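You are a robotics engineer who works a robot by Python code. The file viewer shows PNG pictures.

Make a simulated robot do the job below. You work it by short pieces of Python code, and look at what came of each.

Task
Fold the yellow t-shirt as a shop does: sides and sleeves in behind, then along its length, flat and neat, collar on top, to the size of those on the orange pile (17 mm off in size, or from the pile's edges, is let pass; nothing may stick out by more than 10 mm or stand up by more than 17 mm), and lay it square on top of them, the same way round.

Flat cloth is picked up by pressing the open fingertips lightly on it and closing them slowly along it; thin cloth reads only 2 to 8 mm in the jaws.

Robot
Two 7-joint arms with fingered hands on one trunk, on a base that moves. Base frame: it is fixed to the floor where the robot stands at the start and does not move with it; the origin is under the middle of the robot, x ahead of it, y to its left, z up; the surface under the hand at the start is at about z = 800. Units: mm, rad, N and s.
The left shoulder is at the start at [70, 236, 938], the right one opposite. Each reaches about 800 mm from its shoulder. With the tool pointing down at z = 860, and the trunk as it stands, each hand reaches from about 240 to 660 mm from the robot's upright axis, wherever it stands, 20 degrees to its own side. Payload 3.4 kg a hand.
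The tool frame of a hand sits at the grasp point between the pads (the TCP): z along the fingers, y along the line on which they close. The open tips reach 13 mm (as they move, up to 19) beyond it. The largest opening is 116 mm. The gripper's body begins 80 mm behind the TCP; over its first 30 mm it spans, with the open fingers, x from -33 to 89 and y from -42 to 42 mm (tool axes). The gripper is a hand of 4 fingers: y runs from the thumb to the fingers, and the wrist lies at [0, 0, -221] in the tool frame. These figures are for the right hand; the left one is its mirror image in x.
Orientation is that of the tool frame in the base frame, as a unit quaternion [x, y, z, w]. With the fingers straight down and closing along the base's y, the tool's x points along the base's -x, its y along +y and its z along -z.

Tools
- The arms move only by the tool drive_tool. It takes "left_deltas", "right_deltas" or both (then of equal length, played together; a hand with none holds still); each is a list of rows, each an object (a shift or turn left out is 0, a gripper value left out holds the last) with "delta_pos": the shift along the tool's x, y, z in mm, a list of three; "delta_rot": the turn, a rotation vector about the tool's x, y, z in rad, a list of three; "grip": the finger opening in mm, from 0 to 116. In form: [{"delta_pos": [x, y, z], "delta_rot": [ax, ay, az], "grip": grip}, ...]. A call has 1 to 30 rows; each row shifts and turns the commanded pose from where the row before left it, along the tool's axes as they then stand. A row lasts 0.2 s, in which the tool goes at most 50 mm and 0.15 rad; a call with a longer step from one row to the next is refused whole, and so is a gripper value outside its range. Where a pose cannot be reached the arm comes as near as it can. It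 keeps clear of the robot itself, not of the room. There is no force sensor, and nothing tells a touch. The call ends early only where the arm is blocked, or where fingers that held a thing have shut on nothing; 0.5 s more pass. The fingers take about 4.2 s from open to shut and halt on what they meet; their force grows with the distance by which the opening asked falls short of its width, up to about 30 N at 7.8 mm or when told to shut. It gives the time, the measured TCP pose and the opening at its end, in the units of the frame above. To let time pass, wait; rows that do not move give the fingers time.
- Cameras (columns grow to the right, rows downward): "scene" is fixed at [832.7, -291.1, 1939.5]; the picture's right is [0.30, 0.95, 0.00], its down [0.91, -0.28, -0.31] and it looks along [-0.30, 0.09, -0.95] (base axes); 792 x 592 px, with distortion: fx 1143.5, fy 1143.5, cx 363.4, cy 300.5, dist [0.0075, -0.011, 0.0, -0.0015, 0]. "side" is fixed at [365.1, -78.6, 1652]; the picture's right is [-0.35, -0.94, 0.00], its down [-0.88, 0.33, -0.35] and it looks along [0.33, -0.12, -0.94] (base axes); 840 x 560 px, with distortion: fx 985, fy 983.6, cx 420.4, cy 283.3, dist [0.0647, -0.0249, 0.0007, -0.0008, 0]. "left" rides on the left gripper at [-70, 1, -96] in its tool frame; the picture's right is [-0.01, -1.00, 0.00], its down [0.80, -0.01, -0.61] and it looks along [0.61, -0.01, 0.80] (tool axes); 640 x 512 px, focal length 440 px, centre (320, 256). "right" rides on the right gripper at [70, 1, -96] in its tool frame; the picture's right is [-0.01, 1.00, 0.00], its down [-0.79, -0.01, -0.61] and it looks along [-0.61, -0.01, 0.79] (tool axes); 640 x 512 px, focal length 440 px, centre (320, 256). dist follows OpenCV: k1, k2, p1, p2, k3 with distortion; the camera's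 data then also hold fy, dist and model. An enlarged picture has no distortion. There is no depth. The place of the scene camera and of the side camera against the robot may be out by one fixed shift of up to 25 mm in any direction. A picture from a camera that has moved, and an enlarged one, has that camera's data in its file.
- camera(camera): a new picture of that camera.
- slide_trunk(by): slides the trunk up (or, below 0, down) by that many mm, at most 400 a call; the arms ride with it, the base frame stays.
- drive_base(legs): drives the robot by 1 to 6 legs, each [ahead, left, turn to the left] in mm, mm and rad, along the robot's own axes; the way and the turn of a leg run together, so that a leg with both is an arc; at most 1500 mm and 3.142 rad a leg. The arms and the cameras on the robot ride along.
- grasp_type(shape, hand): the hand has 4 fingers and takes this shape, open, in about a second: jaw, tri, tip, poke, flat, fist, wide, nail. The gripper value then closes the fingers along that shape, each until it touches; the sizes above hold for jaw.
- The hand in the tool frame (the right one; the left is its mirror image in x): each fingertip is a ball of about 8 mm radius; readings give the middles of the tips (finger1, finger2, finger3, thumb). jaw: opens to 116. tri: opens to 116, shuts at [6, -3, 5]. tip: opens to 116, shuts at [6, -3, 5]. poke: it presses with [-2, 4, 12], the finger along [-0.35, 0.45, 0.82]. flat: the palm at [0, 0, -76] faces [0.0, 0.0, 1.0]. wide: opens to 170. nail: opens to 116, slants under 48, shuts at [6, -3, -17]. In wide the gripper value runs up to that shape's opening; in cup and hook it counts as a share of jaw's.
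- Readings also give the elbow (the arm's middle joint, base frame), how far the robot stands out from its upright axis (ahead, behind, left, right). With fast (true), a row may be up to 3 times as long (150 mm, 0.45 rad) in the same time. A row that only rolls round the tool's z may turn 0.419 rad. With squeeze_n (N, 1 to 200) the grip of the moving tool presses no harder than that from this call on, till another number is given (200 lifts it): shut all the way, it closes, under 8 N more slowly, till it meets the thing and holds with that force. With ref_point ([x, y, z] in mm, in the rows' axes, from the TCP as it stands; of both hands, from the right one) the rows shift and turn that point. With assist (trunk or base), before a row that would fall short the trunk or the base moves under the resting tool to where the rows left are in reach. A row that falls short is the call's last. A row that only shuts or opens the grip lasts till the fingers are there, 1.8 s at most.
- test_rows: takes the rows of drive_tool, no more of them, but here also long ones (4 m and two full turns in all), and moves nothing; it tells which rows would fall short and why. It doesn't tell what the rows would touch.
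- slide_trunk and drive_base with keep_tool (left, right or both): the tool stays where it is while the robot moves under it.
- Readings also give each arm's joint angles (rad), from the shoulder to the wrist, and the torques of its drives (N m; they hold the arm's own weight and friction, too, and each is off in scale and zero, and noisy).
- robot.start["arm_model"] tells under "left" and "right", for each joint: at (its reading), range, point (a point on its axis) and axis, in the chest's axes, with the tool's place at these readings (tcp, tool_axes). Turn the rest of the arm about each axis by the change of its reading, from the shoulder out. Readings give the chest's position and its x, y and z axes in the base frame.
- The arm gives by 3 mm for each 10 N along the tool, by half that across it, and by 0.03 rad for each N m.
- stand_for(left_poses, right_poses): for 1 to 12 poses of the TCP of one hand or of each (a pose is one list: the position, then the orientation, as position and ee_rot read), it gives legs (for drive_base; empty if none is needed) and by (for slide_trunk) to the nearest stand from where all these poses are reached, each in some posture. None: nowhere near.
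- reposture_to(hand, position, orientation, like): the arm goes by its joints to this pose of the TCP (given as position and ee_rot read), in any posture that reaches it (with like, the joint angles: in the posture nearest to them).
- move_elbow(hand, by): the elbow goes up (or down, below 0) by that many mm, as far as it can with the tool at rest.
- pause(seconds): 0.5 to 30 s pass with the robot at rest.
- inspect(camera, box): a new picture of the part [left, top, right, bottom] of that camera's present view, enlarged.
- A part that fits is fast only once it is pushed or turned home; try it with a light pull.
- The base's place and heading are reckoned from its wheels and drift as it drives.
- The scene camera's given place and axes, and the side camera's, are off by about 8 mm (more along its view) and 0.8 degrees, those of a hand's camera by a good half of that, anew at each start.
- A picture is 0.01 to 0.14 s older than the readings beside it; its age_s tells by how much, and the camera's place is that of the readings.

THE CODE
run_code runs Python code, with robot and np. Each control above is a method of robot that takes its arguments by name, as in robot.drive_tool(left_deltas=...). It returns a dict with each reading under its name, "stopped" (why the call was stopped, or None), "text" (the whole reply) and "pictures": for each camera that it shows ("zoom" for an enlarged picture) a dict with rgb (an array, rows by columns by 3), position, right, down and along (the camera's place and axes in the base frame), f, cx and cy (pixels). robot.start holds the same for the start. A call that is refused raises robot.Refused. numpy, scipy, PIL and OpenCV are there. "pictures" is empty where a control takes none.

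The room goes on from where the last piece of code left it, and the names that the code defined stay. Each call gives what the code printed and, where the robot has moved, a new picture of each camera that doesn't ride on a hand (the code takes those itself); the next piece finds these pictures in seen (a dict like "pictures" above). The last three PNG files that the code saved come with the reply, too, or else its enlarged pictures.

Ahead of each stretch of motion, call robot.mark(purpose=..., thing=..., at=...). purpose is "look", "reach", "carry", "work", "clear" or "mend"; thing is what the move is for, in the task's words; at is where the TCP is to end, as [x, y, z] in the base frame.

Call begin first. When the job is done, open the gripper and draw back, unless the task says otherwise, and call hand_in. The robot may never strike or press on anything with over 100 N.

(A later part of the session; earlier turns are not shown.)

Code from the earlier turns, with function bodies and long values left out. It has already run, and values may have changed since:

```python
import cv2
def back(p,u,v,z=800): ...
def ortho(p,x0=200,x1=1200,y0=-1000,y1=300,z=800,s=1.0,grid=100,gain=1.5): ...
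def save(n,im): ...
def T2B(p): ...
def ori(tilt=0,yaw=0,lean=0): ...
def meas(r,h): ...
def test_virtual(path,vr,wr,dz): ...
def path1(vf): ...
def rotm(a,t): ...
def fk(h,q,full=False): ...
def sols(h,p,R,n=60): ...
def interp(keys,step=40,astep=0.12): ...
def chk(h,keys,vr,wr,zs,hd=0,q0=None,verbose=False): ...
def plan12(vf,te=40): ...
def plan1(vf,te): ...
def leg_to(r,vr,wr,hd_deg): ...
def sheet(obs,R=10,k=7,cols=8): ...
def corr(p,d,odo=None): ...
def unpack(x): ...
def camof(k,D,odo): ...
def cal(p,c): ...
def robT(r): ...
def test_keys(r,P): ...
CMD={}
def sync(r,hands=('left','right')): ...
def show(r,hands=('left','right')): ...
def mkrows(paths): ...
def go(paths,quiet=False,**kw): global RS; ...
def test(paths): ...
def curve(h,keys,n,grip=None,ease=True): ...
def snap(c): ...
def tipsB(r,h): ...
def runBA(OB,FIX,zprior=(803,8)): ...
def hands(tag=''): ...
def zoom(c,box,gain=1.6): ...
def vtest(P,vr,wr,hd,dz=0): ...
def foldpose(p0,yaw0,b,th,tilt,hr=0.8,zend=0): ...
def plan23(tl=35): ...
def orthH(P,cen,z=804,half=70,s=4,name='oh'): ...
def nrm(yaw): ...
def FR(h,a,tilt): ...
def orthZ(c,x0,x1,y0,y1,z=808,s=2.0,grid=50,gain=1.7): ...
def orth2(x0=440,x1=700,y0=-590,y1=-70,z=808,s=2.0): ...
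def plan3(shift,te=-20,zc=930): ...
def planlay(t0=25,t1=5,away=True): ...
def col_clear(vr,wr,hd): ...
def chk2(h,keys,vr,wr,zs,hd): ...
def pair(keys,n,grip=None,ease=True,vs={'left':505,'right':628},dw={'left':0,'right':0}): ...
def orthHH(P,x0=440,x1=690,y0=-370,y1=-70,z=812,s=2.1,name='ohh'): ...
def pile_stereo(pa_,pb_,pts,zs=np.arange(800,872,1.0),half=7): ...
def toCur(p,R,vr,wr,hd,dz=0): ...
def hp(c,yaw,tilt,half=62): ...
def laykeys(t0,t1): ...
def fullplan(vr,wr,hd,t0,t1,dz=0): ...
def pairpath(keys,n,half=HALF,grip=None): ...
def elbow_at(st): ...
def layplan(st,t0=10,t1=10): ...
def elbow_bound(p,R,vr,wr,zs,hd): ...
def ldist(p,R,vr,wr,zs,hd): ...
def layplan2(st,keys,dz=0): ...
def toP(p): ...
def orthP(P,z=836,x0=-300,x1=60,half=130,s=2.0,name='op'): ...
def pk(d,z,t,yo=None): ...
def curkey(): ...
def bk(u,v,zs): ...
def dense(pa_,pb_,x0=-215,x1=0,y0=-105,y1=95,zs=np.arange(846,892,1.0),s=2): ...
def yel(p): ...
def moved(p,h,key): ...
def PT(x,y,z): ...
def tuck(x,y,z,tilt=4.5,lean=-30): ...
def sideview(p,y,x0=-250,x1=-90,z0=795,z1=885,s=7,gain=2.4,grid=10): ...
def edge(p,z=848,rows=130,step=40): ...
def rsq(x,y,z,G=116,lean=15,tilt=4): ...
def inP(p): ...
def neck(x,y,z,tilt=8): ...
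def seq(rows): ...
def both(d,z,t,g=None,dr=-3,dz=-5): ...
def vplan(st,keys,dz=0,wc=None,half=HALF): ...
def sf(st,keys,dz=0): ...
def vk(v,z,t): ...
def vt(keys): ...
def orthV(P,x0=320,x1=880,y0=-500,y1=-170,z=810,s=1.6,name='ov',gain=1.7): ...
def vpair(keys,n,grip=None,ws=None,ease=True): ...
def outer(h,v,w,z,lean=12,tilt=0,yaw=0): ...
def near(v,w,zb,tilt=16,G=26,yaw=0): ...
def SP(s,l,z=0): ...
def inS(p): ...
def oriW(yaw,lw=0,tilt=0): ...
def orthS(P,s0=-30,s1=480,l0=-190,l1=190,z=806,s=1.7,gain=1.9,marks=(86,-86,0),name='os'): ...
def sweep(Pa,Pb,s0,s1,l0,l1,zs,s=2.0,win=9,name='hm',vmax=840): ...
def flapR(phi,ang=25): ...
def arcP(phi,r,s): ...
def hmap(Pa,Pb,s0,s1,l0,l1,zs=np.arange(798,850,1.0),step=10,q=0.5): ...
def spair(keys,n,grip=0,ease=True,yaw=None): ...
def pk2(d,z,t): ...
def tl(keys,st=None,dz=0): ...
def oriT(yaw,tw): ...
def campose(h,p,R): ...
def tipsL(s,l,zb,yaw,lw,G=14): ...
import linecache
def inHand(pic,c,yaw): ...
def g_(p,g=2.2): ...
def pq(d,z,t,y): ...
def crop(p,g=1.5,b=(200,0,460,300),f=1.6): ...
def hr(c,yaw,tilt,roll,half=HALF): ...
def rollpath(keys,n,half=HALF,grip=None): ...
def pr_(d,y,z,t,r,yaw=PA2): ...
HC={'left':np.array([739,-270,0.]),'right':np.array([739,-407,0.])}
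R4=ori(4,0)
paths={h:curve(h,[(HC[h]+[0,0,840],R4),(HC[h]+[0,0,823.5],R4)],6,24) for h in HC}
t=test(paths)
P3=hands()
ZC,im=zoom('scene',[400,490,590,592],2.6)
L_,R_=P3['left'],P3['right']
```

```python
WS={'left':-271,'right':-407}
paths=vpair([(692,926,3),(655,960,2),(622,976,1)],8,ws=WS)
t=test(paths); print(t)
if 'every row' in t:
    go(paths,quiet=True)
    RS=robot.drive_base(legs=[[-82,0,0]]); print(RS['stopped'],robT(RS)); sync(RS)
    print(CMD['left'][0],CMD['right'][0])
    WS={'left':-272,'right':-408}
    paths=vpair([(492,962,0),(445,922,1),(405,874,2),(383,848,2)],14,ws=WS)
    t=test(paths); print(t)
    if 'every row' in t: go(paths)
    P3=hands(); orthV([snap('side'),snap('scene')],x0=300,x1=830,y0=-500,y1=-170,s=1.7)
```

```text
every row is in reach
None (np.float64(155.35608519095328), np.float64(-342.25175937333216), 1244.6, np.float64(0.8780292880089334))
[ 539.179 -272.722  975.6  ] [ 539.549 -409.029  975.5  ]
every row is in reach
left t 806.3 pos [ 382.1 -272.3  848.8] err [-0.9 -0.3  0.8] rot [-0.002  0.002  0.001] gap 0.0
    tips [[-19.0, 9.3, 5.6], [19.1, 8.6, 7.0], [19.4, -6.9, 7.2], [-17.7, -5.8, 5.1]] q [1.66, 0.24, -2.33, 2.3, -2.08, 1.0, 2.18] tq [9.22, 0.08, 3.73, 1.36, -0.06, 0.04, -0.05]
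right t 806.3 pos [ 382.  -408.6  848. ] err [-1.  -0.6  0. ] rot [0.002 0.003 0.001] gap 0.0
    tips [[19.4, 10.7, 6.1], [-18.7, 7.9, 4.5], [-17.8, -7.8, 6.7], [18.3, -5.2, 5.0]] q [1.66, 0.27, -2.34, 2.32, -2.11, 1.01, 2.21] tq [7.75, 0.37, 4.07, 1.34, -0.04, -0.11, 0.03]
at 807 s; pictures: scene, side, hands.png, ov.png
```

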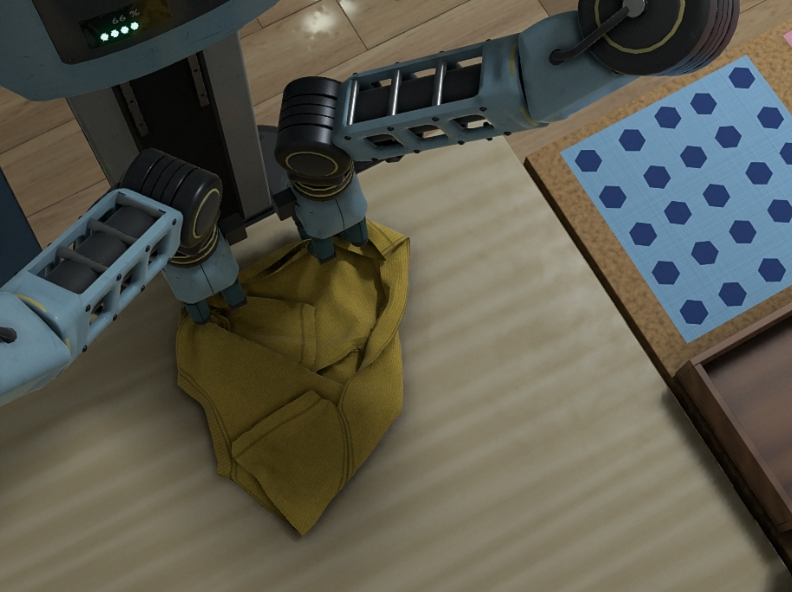

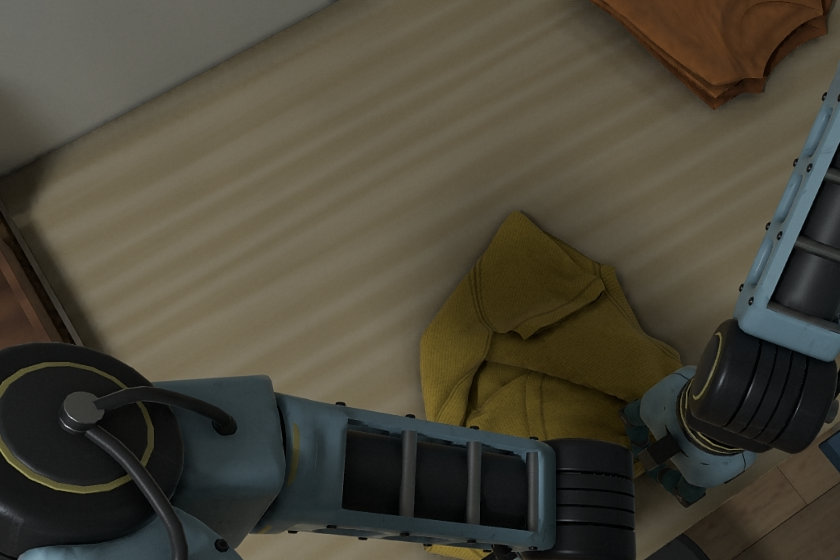

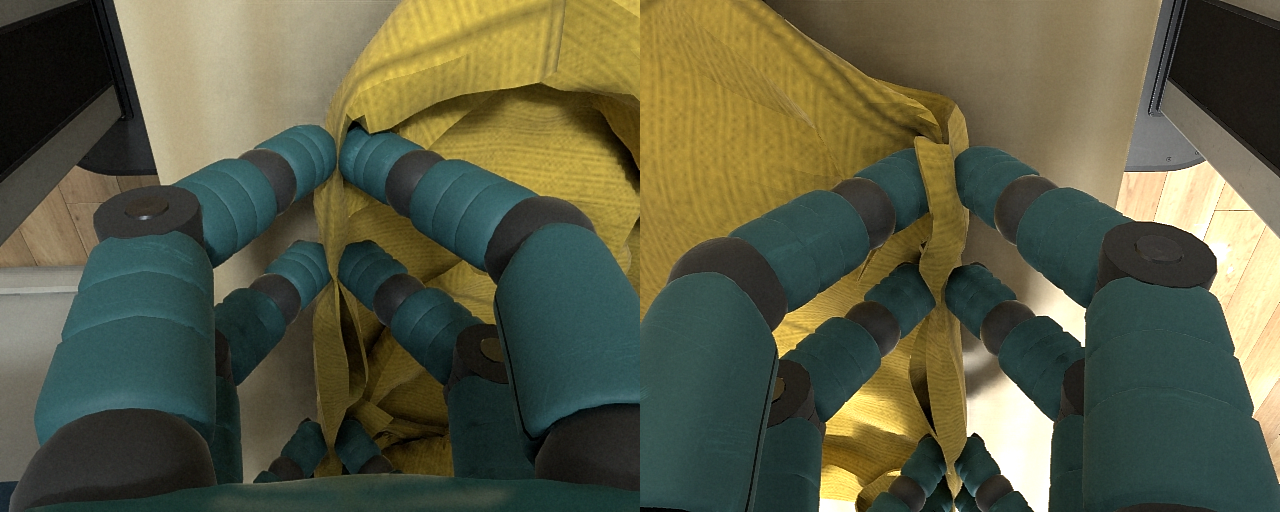

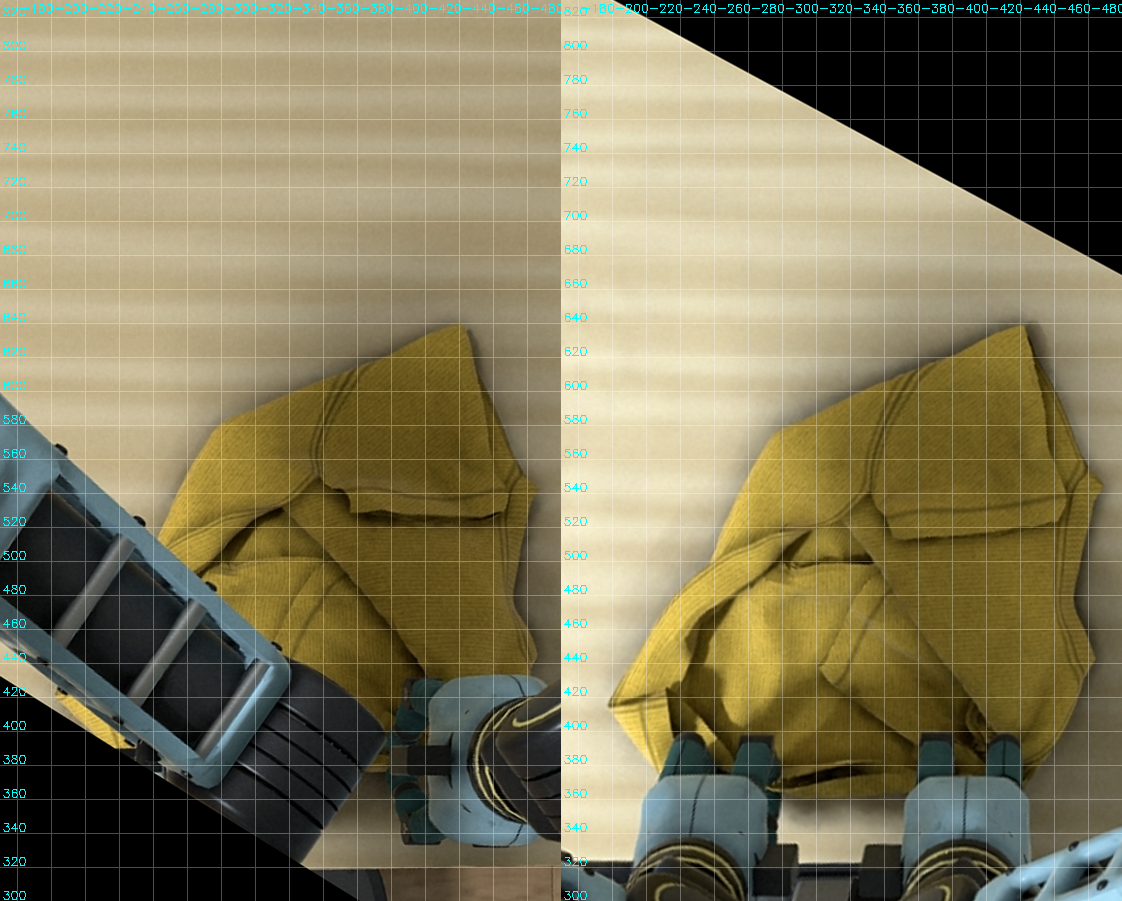

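```python
ZC,ic=zoom('scene',[130,200,470,550],2.2); save('zc',cv2.resize(ic,None,fx=1.5,fy=1.5,interpolation=cv2.INTER_CUBIC))
ZS,is_=zoom('side',[400,195,720,520],2.6); save('zb',is_)
save('z1',zoom('right',[100,40,420,400],1.7)[1])
```

```text
at 807 s; pictures: zc.png, zb.png, z1.png
```

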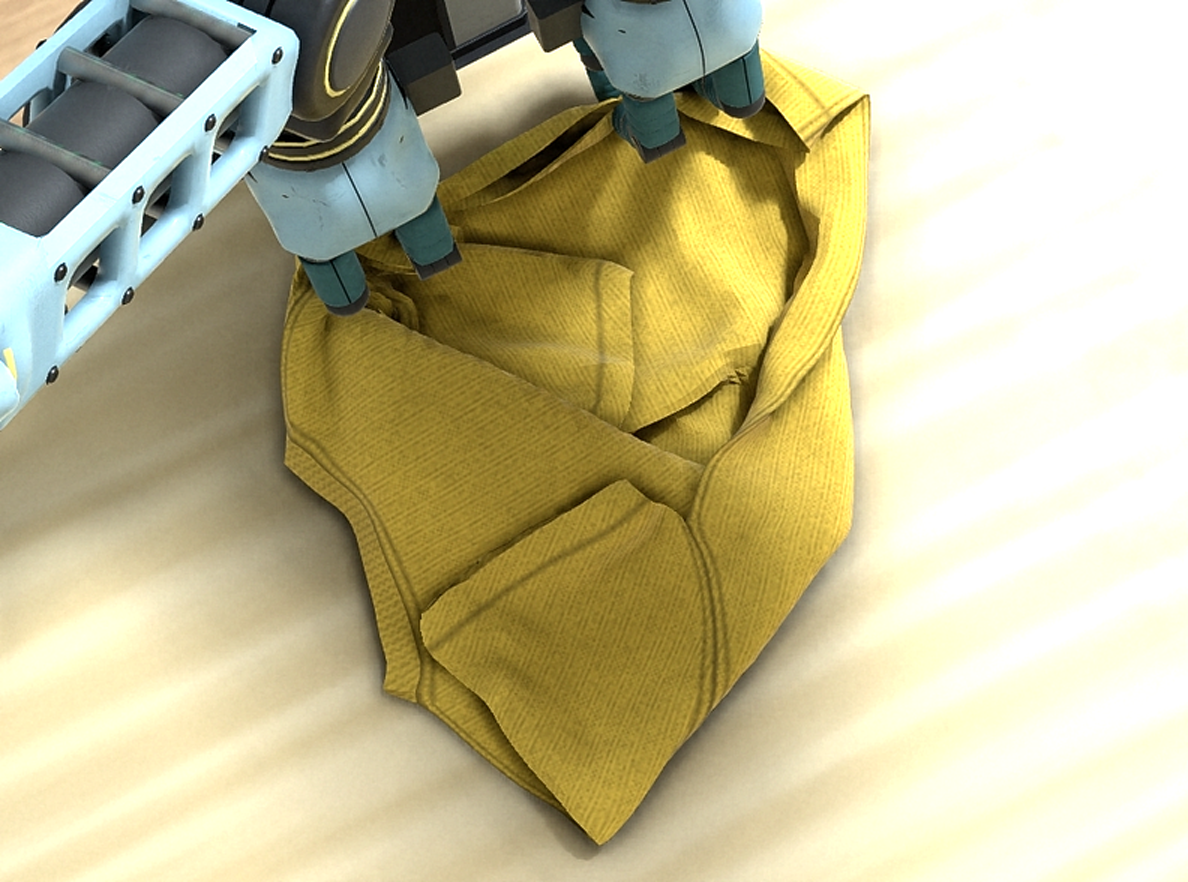

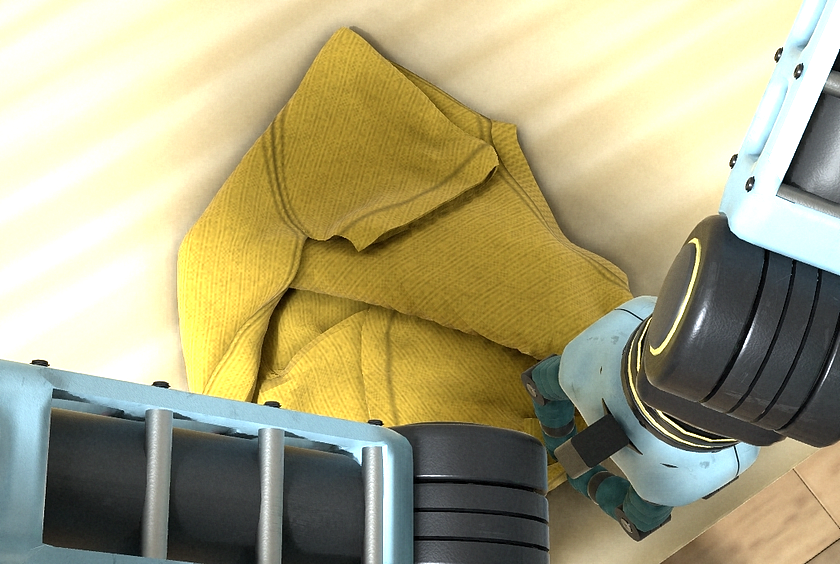

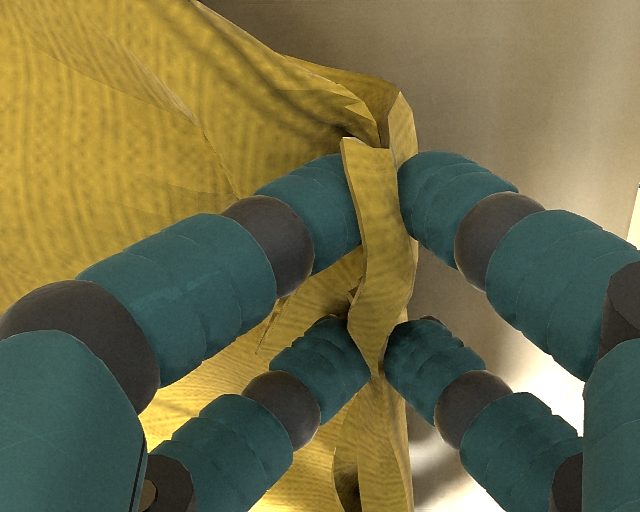

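```python
import re
pp_=robot.start['pictures']; print(pp_.keys())
A0=cal(pp_['scene'],'scene'); B0=cal(pp_['side'],'side')
orthV([B0,A0],x0=300,x1=900,y0=-620,y1=40,z=803,s=1.05,gain=1.8)
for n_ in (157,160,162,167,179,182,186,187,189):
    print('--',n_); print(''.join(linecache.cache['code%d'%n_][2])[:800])
```

```text
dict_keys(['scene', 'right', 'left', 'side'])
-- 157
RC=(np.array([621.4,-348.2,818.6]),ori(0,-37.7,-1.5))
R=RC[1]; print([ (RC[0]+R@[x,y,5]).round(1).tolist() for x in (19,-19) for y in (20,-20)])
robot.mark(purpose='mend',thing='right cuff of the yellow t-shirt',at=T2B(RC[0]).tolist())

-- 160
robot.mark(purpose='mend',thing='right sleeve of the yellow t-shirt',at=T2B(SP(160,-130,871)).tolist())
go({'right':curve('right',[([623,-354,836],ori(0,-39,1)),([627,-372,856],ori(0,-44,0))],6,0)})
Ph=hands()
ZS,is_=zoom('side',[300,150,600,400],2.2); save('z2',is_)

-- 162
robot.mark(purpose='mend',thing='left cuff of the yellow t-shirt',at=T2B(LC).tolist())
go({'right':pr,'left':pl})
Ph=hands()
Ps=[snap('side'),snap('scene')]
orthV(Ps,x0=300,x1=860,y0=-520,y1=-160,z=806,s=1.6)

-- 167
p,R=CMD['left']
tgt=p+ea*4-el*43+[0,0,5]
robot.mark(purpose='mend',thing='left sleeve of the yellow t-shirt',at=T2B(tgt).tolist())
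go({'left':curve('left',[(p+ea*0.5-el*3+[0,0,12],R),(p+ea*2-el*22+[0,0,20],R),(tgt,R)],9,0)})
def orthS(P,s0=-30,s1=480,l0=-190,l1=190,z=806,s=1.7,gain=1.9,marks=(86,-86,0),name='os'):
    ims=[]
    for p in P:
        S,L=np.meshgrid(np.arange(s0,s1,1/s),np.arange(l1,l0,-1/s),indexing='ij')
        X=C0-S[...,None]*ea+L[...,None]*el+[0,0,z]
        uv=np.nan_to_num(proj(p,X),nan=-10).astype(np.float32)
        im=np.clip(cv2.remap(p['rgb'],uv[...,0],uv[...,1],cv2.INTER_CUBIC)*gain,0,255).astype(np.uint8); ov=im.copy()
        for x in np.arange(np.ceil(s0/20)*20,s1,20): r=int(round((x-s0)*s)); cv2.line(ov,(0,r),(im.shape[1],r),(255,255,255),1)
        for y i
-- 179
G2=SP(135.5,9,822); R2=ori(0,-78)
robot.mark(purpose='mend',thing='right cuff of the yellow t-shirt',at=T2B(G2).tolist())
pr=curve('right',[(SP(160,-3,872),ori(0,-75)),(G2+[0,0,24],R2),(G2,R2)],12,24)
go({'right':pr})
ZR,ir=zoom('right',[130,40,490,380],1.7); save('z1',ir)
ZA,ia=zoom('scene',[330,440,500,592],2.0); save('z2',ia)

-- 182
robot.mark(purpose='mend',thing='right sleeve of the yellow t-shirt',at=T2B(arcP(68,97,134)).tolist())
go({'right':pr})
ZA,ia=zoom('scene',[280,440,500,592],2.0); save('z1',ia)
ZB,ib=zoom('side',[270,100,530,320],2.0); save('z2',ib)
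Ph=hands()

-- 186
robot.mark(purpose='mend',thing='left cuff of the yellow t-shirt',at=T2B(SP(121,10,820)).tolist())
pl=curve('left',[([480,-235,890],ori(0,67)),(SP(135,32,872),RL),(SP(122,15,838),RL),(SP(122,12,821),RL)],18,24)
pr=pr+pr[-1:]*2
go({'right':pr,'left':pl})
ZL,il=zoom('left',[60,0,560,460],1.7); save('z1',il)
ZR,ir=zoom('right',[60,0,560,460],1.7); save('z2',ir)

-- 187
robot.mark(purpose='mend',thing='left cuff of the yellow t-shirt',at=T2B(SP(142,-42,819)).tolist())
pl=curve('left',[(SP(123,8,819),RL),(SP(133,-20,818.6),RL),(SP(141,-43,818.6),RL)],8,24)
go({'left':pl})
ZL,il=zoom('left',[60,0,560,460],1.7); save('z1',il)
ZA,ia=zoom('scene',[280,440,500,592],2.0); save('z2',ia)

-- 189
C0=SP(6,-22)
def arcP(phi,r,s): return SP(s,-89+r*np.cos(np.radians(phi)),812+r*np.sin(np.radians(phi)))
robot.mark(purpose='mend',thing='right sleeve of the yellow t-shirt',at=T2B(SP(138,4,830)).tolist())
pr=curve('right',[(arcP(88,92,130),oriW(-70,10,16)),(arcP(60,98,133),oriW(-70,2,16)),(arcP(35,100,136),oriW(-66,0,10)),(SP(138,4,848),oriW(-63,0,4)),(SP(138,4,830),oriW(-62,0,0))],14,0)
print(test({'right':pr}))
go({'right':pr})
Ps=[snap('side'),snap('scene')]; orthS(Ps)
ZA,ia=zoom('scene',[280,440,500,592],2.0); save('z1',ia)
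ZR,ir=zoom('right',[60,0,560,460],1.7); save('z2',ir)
at 807 s; pictures: ov.png
```

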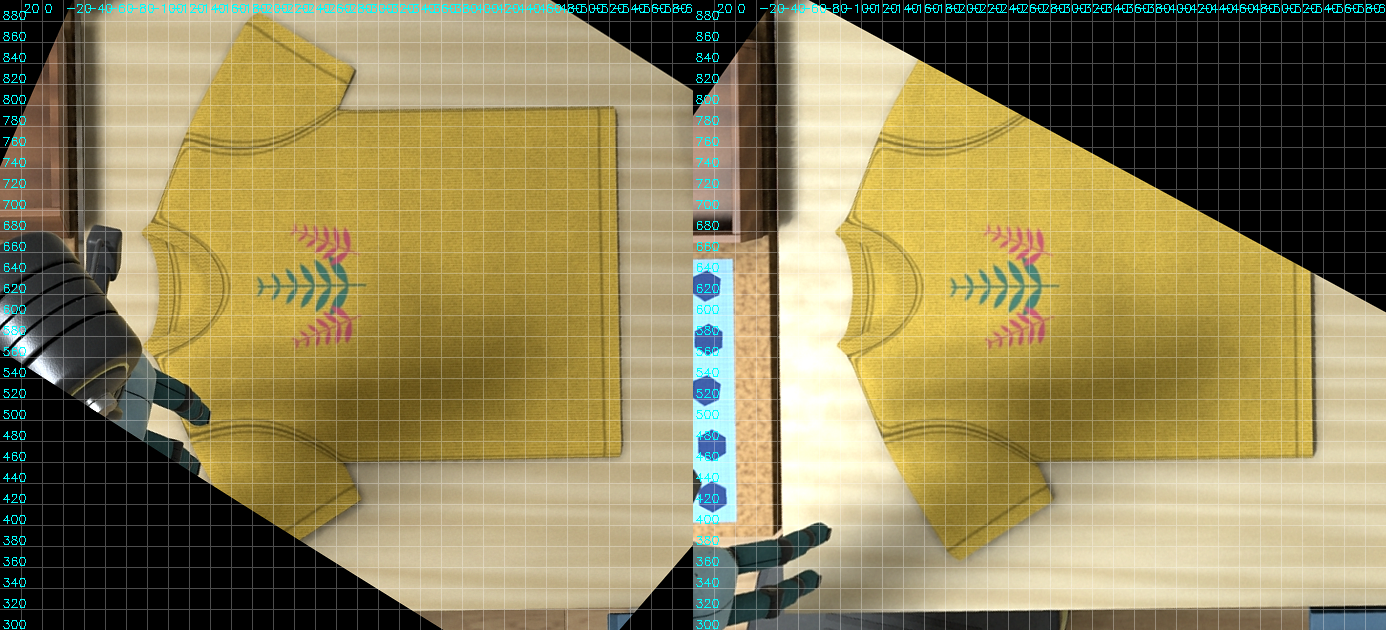

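```python
robot.mark(purpose='mend',thing='yellow t-shirt, set down the hem and the shoulder that was caught with it',at=T2B([372,-272,870]).tolist())
seq=[(378,840,2,0),(373,832,2,0),(370,828,2,0),(369,827,2,28),(367,827,2,28),(365,827.5,2,28),(363,828,2,28),(362,830,2,28),(361,836,2,28),(360,848,1,28),(362,864,1,28),(368,880,0,28)]
paths={h:[(np.array([v,WS[h],z]),ori(t,0),g) for v,z,t,g in seq] for h in WS}
t=test(paths); print(t)
if 'every row' in t: go(paths)
P3=hands()
ZC,ic=zoom('scene',[130,200,470,550],2.2); save('zc',cv2.resize(ic,None,fx=1.5,fy=1.5,interpolation=cv2.INTER_CUBIC))
orthV([snap('side'),ZC,P3['right']],x0=300,x1=660,y0=-500,y1=-170,s=1.5,z=808)
```

```text
every row is in reach
left t 809.8 pos [ 367.2 -272.1  880.6] err [-0.8 -0.1  0.6] rot [-0.001 -0.006  0.001] gap 29.4
    tips [[-18.5, 22.1, 5.3], [18.6, 22.7, 4.5], [19.5, -22.2, 4.0], [-17.7, -22.9, 3.5]] q [1.74, 0.27, -2.26, 2.4, -1.97, 1.03, 2.17] tq [8.71, -0.03, 4.04, 1.72, -0.17, 0.07, 0.01]
right t 809.8 pos [ 366.9 -408.3  880.1] err [-1.1 -0.3  0.1] rot [0.    0.003 0.001] gap 28.2
    tips [[19.8, 22.2, 5.4], [-19.0, 22.6, 4.9], [-18.4, -22.2, 4.1], [18.9, -22.3, 4.1]] q [1.72, 0.3, -2.26, 2.42, -1.99, 1.04, 2.19] tq [7.88, 0.14, 4.08, 1.2, -0.12, -0.05, 0.09]
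at 810 s; pictures: scene, side, hands.png, zc.png, ov.png
```

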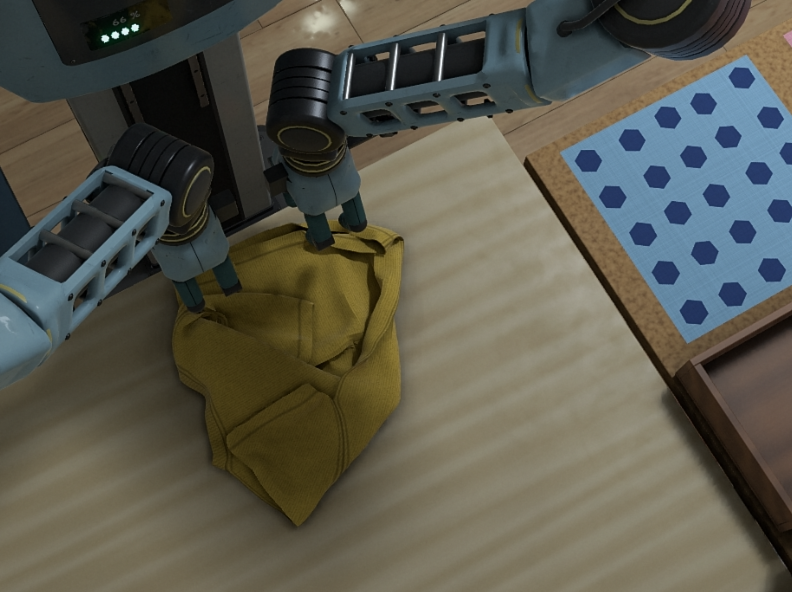

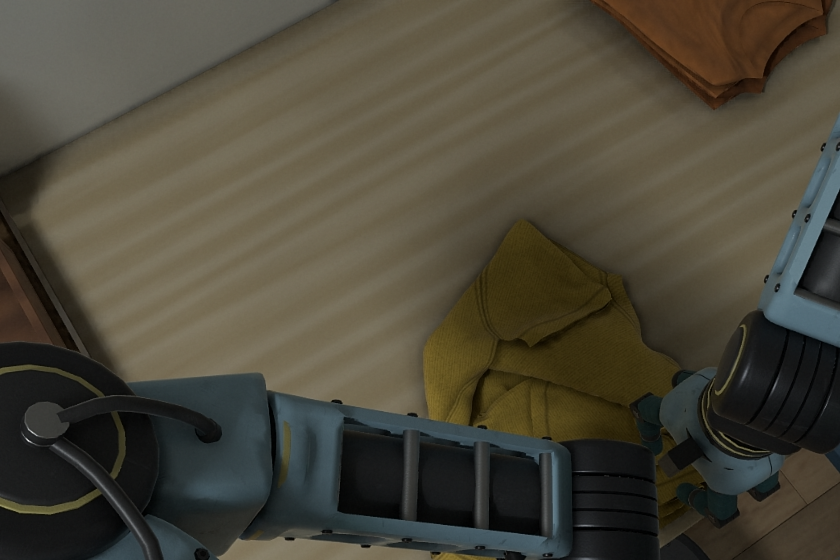

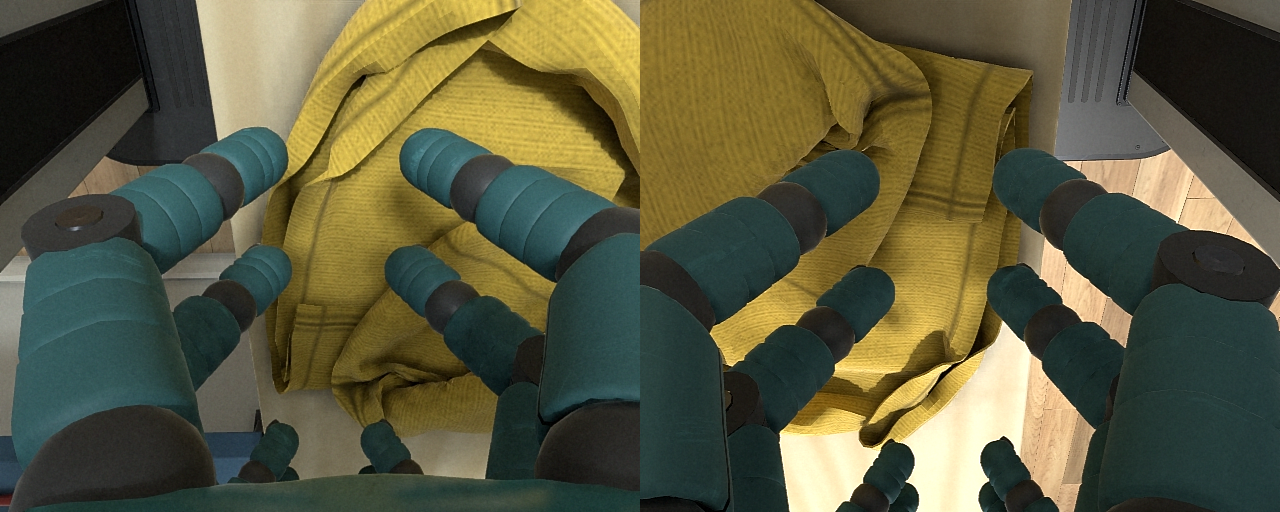

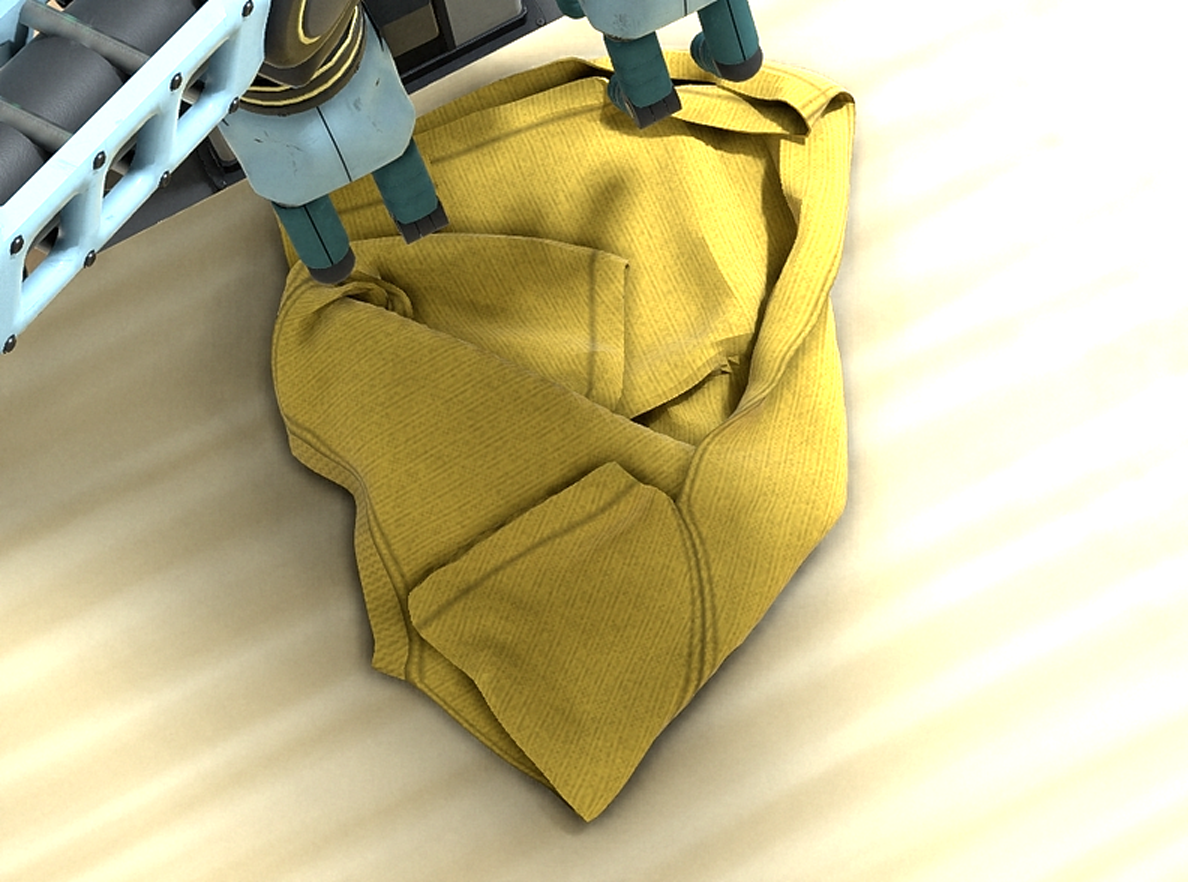

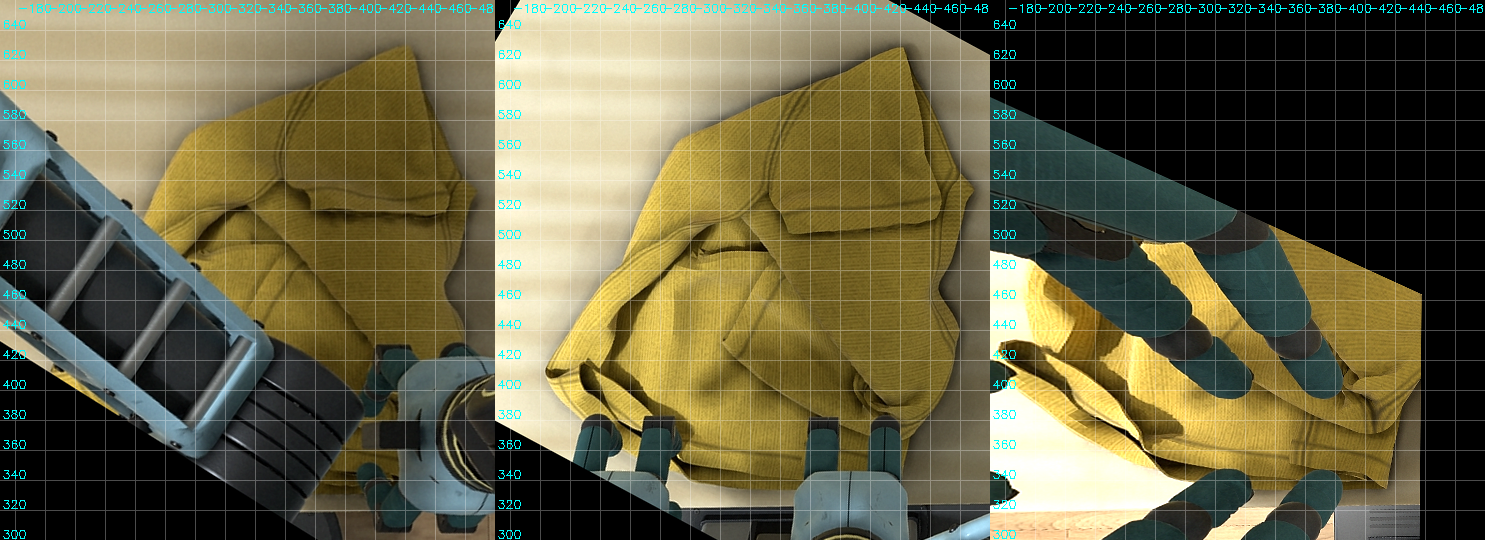

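```python
ZS,is_=zoom('side',[460,200,740,460],2.6)
orthV([ZS,ZC],x0=350,x1=650,y0=-490,y1=-350,s=3.2,z=805,gain=2.4)
save('z1',zoom('right',[60,0,420,288],1.8)[1])
```

```text
at 810 s; pictures: ov.png, z1.png
```

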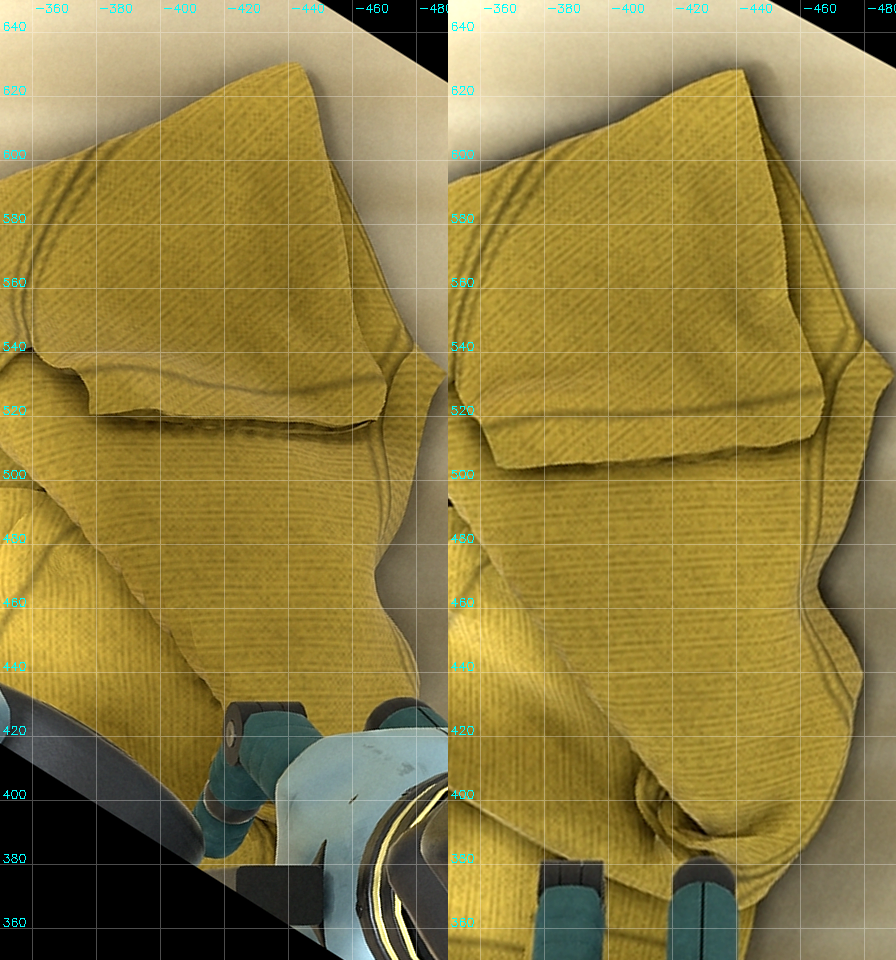

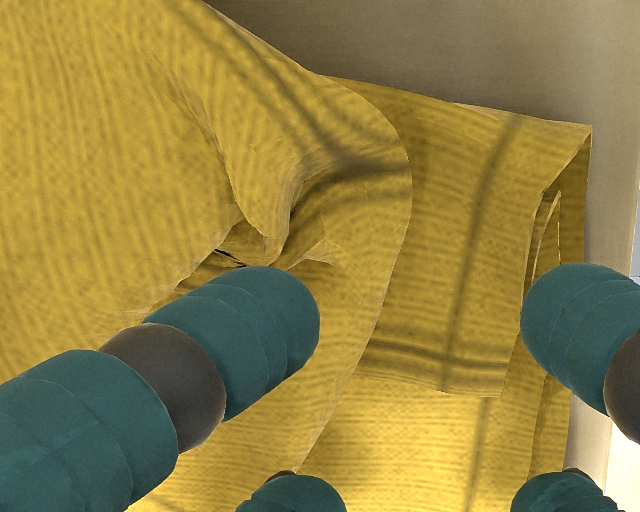

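```python
GP={'left':np.array([598.,-447,0]),'right':np.array([406.,-469,0])}; GY={'left':-66,'right':70}; GT={'left':-3,'right':9}
pl=curve('left',[([470,-330,895],ori(0,-25)),(GP['left']+[-15,15,880],ori(-2,-58)),(GP['left']+[0,0,845],ori(GT['left'],GY['left']))],16,26)
pr=curve('right',[([385,-445,890],ori(4,35)),(GP['right']+[0,-3,872],ori(8,64)),(GP['right']+[0,0,848],ori(GT['right'],GY['right']))],16,18)
drag={'left':[([670,-395,870],ori(0,-43)),([712,-305,875],ori(0,-10)),([728,-232,850],ori(0,18))],
      'right':[([500,-490,880],ori(4,92)),([610,-480,890],ori(0,124)),([715,-440,860],ori(0,150))]}
full={'left':pl+[(GP['left']+[0,0,814],ori(GT['left'],GY['left']))]+drag['left'],'right':pr+[(GP['right']+[0,0,816],ori(GT['right'],GY['right']))]+drag['right']}
t=test(full); print(t)
robot.mark(purpose='mend',thing='both shoulder seams of the yellow t-shirt, to draw it straight',at=T2B(GP['left']+[0,0,814]).tolist())
if 'every row' in t:
    go({'left':pl,'right':pr}); P3=hands(); orthH(P3,GP,z=806)
```

```text
right hand would fall short: row 9, 10, 11 (row 9: joint 4 at its end (1 is at the shoulder); short by 9.0 mm and 0.122 rad; another posture of the arm reaches the last pose; with assist the robot looks for a place from which the rows are in reach)
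at 810 s; pictures: scene, side
```

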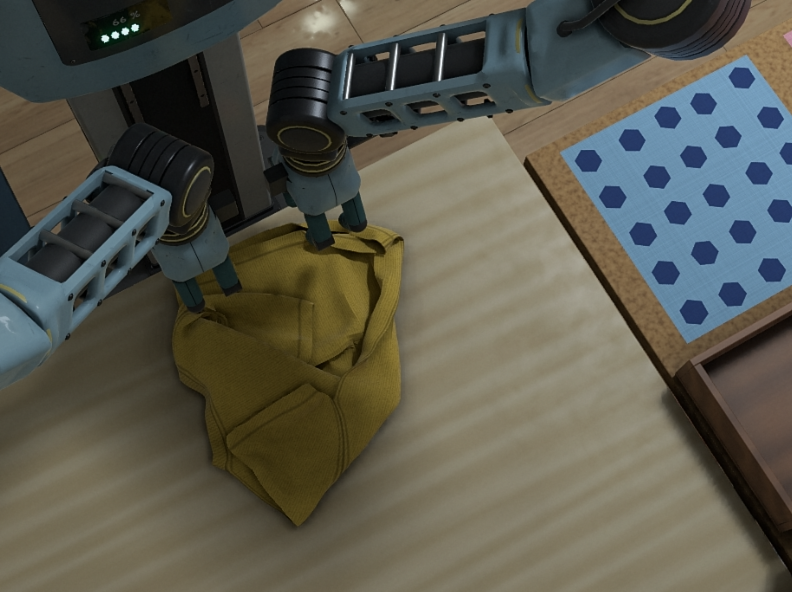

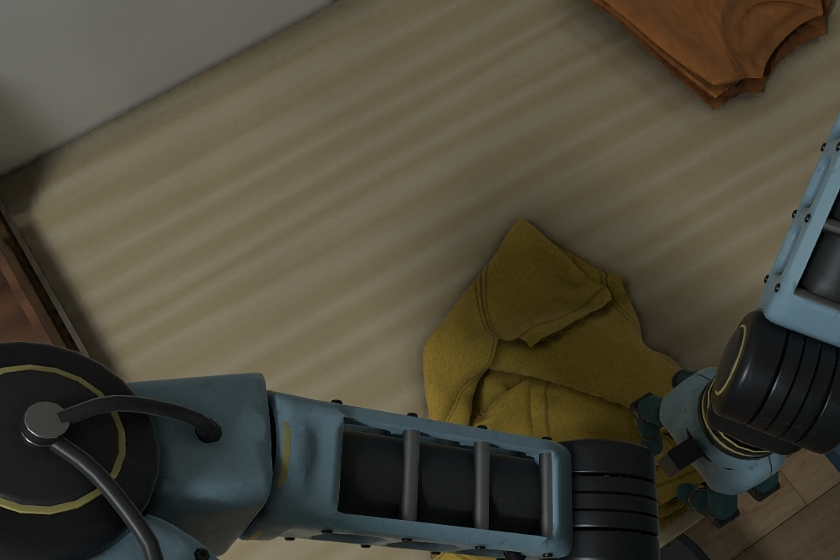

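```python
GT={'left':-3,'right':7}
pr=curve('right',[([398,-436,878],ori(0,32)),(GP['right']+[2,2,866],ori(3,62)),(GP['right']+[0,0,846],ori(6,GY['right']))],16,18)
full={'left':pl+[(GP['left']+[0,0,814],ori(GT['left'],GY['left']))]+drag['left'],'right':pr+[(GP['right']+[0,0,816],ori(GT['right'],GY['right']))]+drag['right']}
t=test(full); print(t)
if 'every row' in t:
    go({'left':pl,'right':pr}); P3=hands(); orthH(P3,GP,z=806)
```

```text
every row is in reach
left t 814.1 pos [ 597.3 -446.9  845. ] err [-0.7  0.1  0. ] rot [-0.002  0.003  0.006] gap 25.3
    tips [[-19.3, 20.9, 5.2], [19.2, 20.5, 5.0], [19.0, -19.6, 5.3], [-18.4, -21.0, 5.0]] q [1.4, -0.33, -2.05, 0.84, -1.4, 1.2, 0.01] tq [13.4, -1.19, 3.87, -1.16, -0.07, 0.16, 0.01]
right t 814.1 pos [ 406.6 -469.3  846.8] err [ 0.6 -0.3  0.8] rot [-0.002  0.002  0.002] gap 17.3
    tips [[19.0, 17.7, 4.9], [-18.8, 17.2, 4.9], [-18.3, -16.5, 4.8], [18.1, -16.6, 5.2]] q [1.54, 0.79, -2.31, 2.41, -2.27, 1.03, 0.61] tq [6.71, -0.45, 4.15, 1.93, -0.14, -0.16, 0.07]
at 814 s; pictures: scene, side, hands.png, oh.png
```

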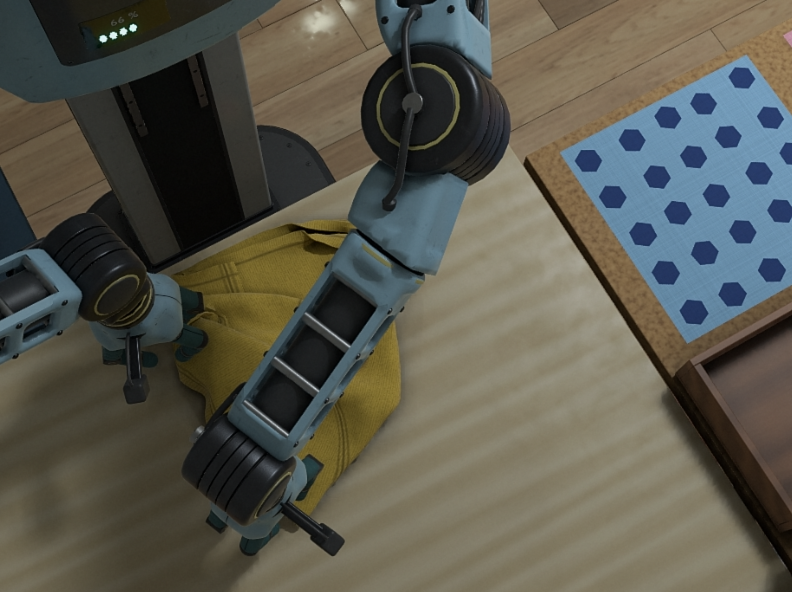

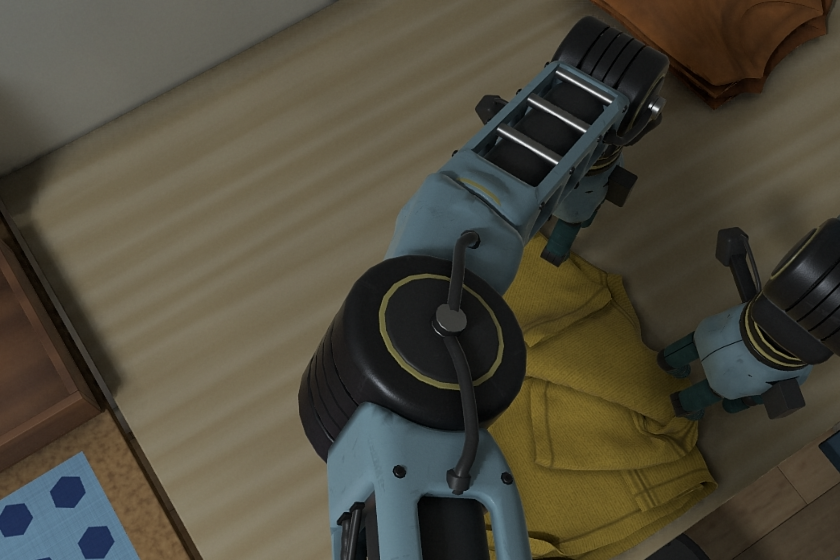

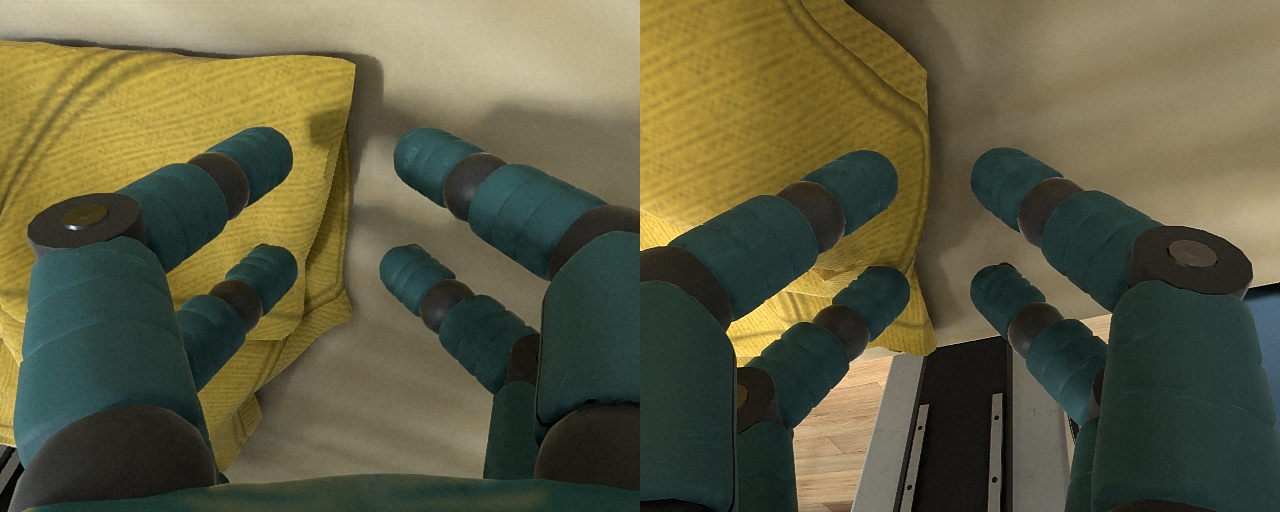

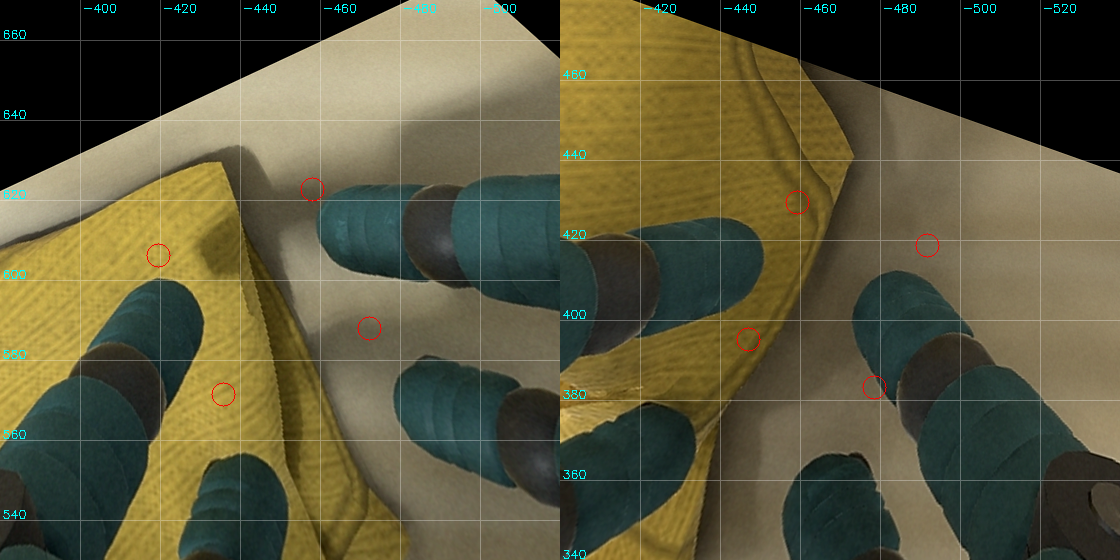

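```python
GP={'left':np.array([595.,-440,0]),'right':np.array([415.,-464,0])}
RG={'left':ori(-3,-66),'right':ori(7,70)}; IN={'left':-nrm(-66),'right':nrm(70)}; ZG={'left':814.6,'right':815.6}
paths={h:curve(h,[(GP[h]+[0,0,830],RG[h]),(GP[h]+[0,0,ZG[h]],RG[h])],6,26 if h=='left' else 18) for h in GP}
for h,ds in (('left',(2.5,5,7.5,10,11,11.1,11,11.1)),('right',(2,4,5.5,6.5,7,7.1,7,7.1))):
    paths[h]+=[(GP[h]+IN[h]*d+[0,0,ZG[h]],RG[h],0) for d in ds]
    paths[h]+=[(GP[h]+IN[h]*ds[-1]+[dv,0,z],RG[h],0) for dv,z in ((0,819),(2,828),(6,840),(12,853),(18,862))]
t=test(paths); print(t)
if 'every row' in t:
    go(paths); P3=hands()
    save('z2',zoom('side',[600,300,780,520],2.8)[1]); save('z3',zoom('scene',[130,220,330,420],2.6)[1])
```

```text
every row is in reach
left t 818.5 pos [ 608.5 -430.   862.5] err [-0.  -0.1  0.5] rot [-0.002  0.003  0.008] gap 0.0
    tips [[-19.3, 10.3, 4.9], [18.7, 8.2, 5.4], [19.2, -7.0, 5.7], [-18.2, -4.7, 4.8]] q [1.43, -0.25, -1.99, 0.92, -1.45, 1.23, 0.01] tq [13.45, -1.57, 4.21, -1.22, -0.12, 0.07, 0.04]
right t 818.5 pos [ 435.5 -457.6  862.8] err [ 0.1 -0.3  0.8] rot [ 0.002 -0.001  0.004] gap 0.0
    tips [[19.4, 6.1, 6.3], [-18.7, 3.6, 7.1], [-18.8, -5.1, 5.9], [17.0, -2.9, 4.2]] q [1.46, 0.84, -2.13, 2.37, -2.17, 1.09, 0.46] tq [7.57, -0.49, 4.52, 1.75, -0.13, -0.16, 0.07]
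at 821 s; pictures: scene, side, hands.png, z2.png, z3.png
```

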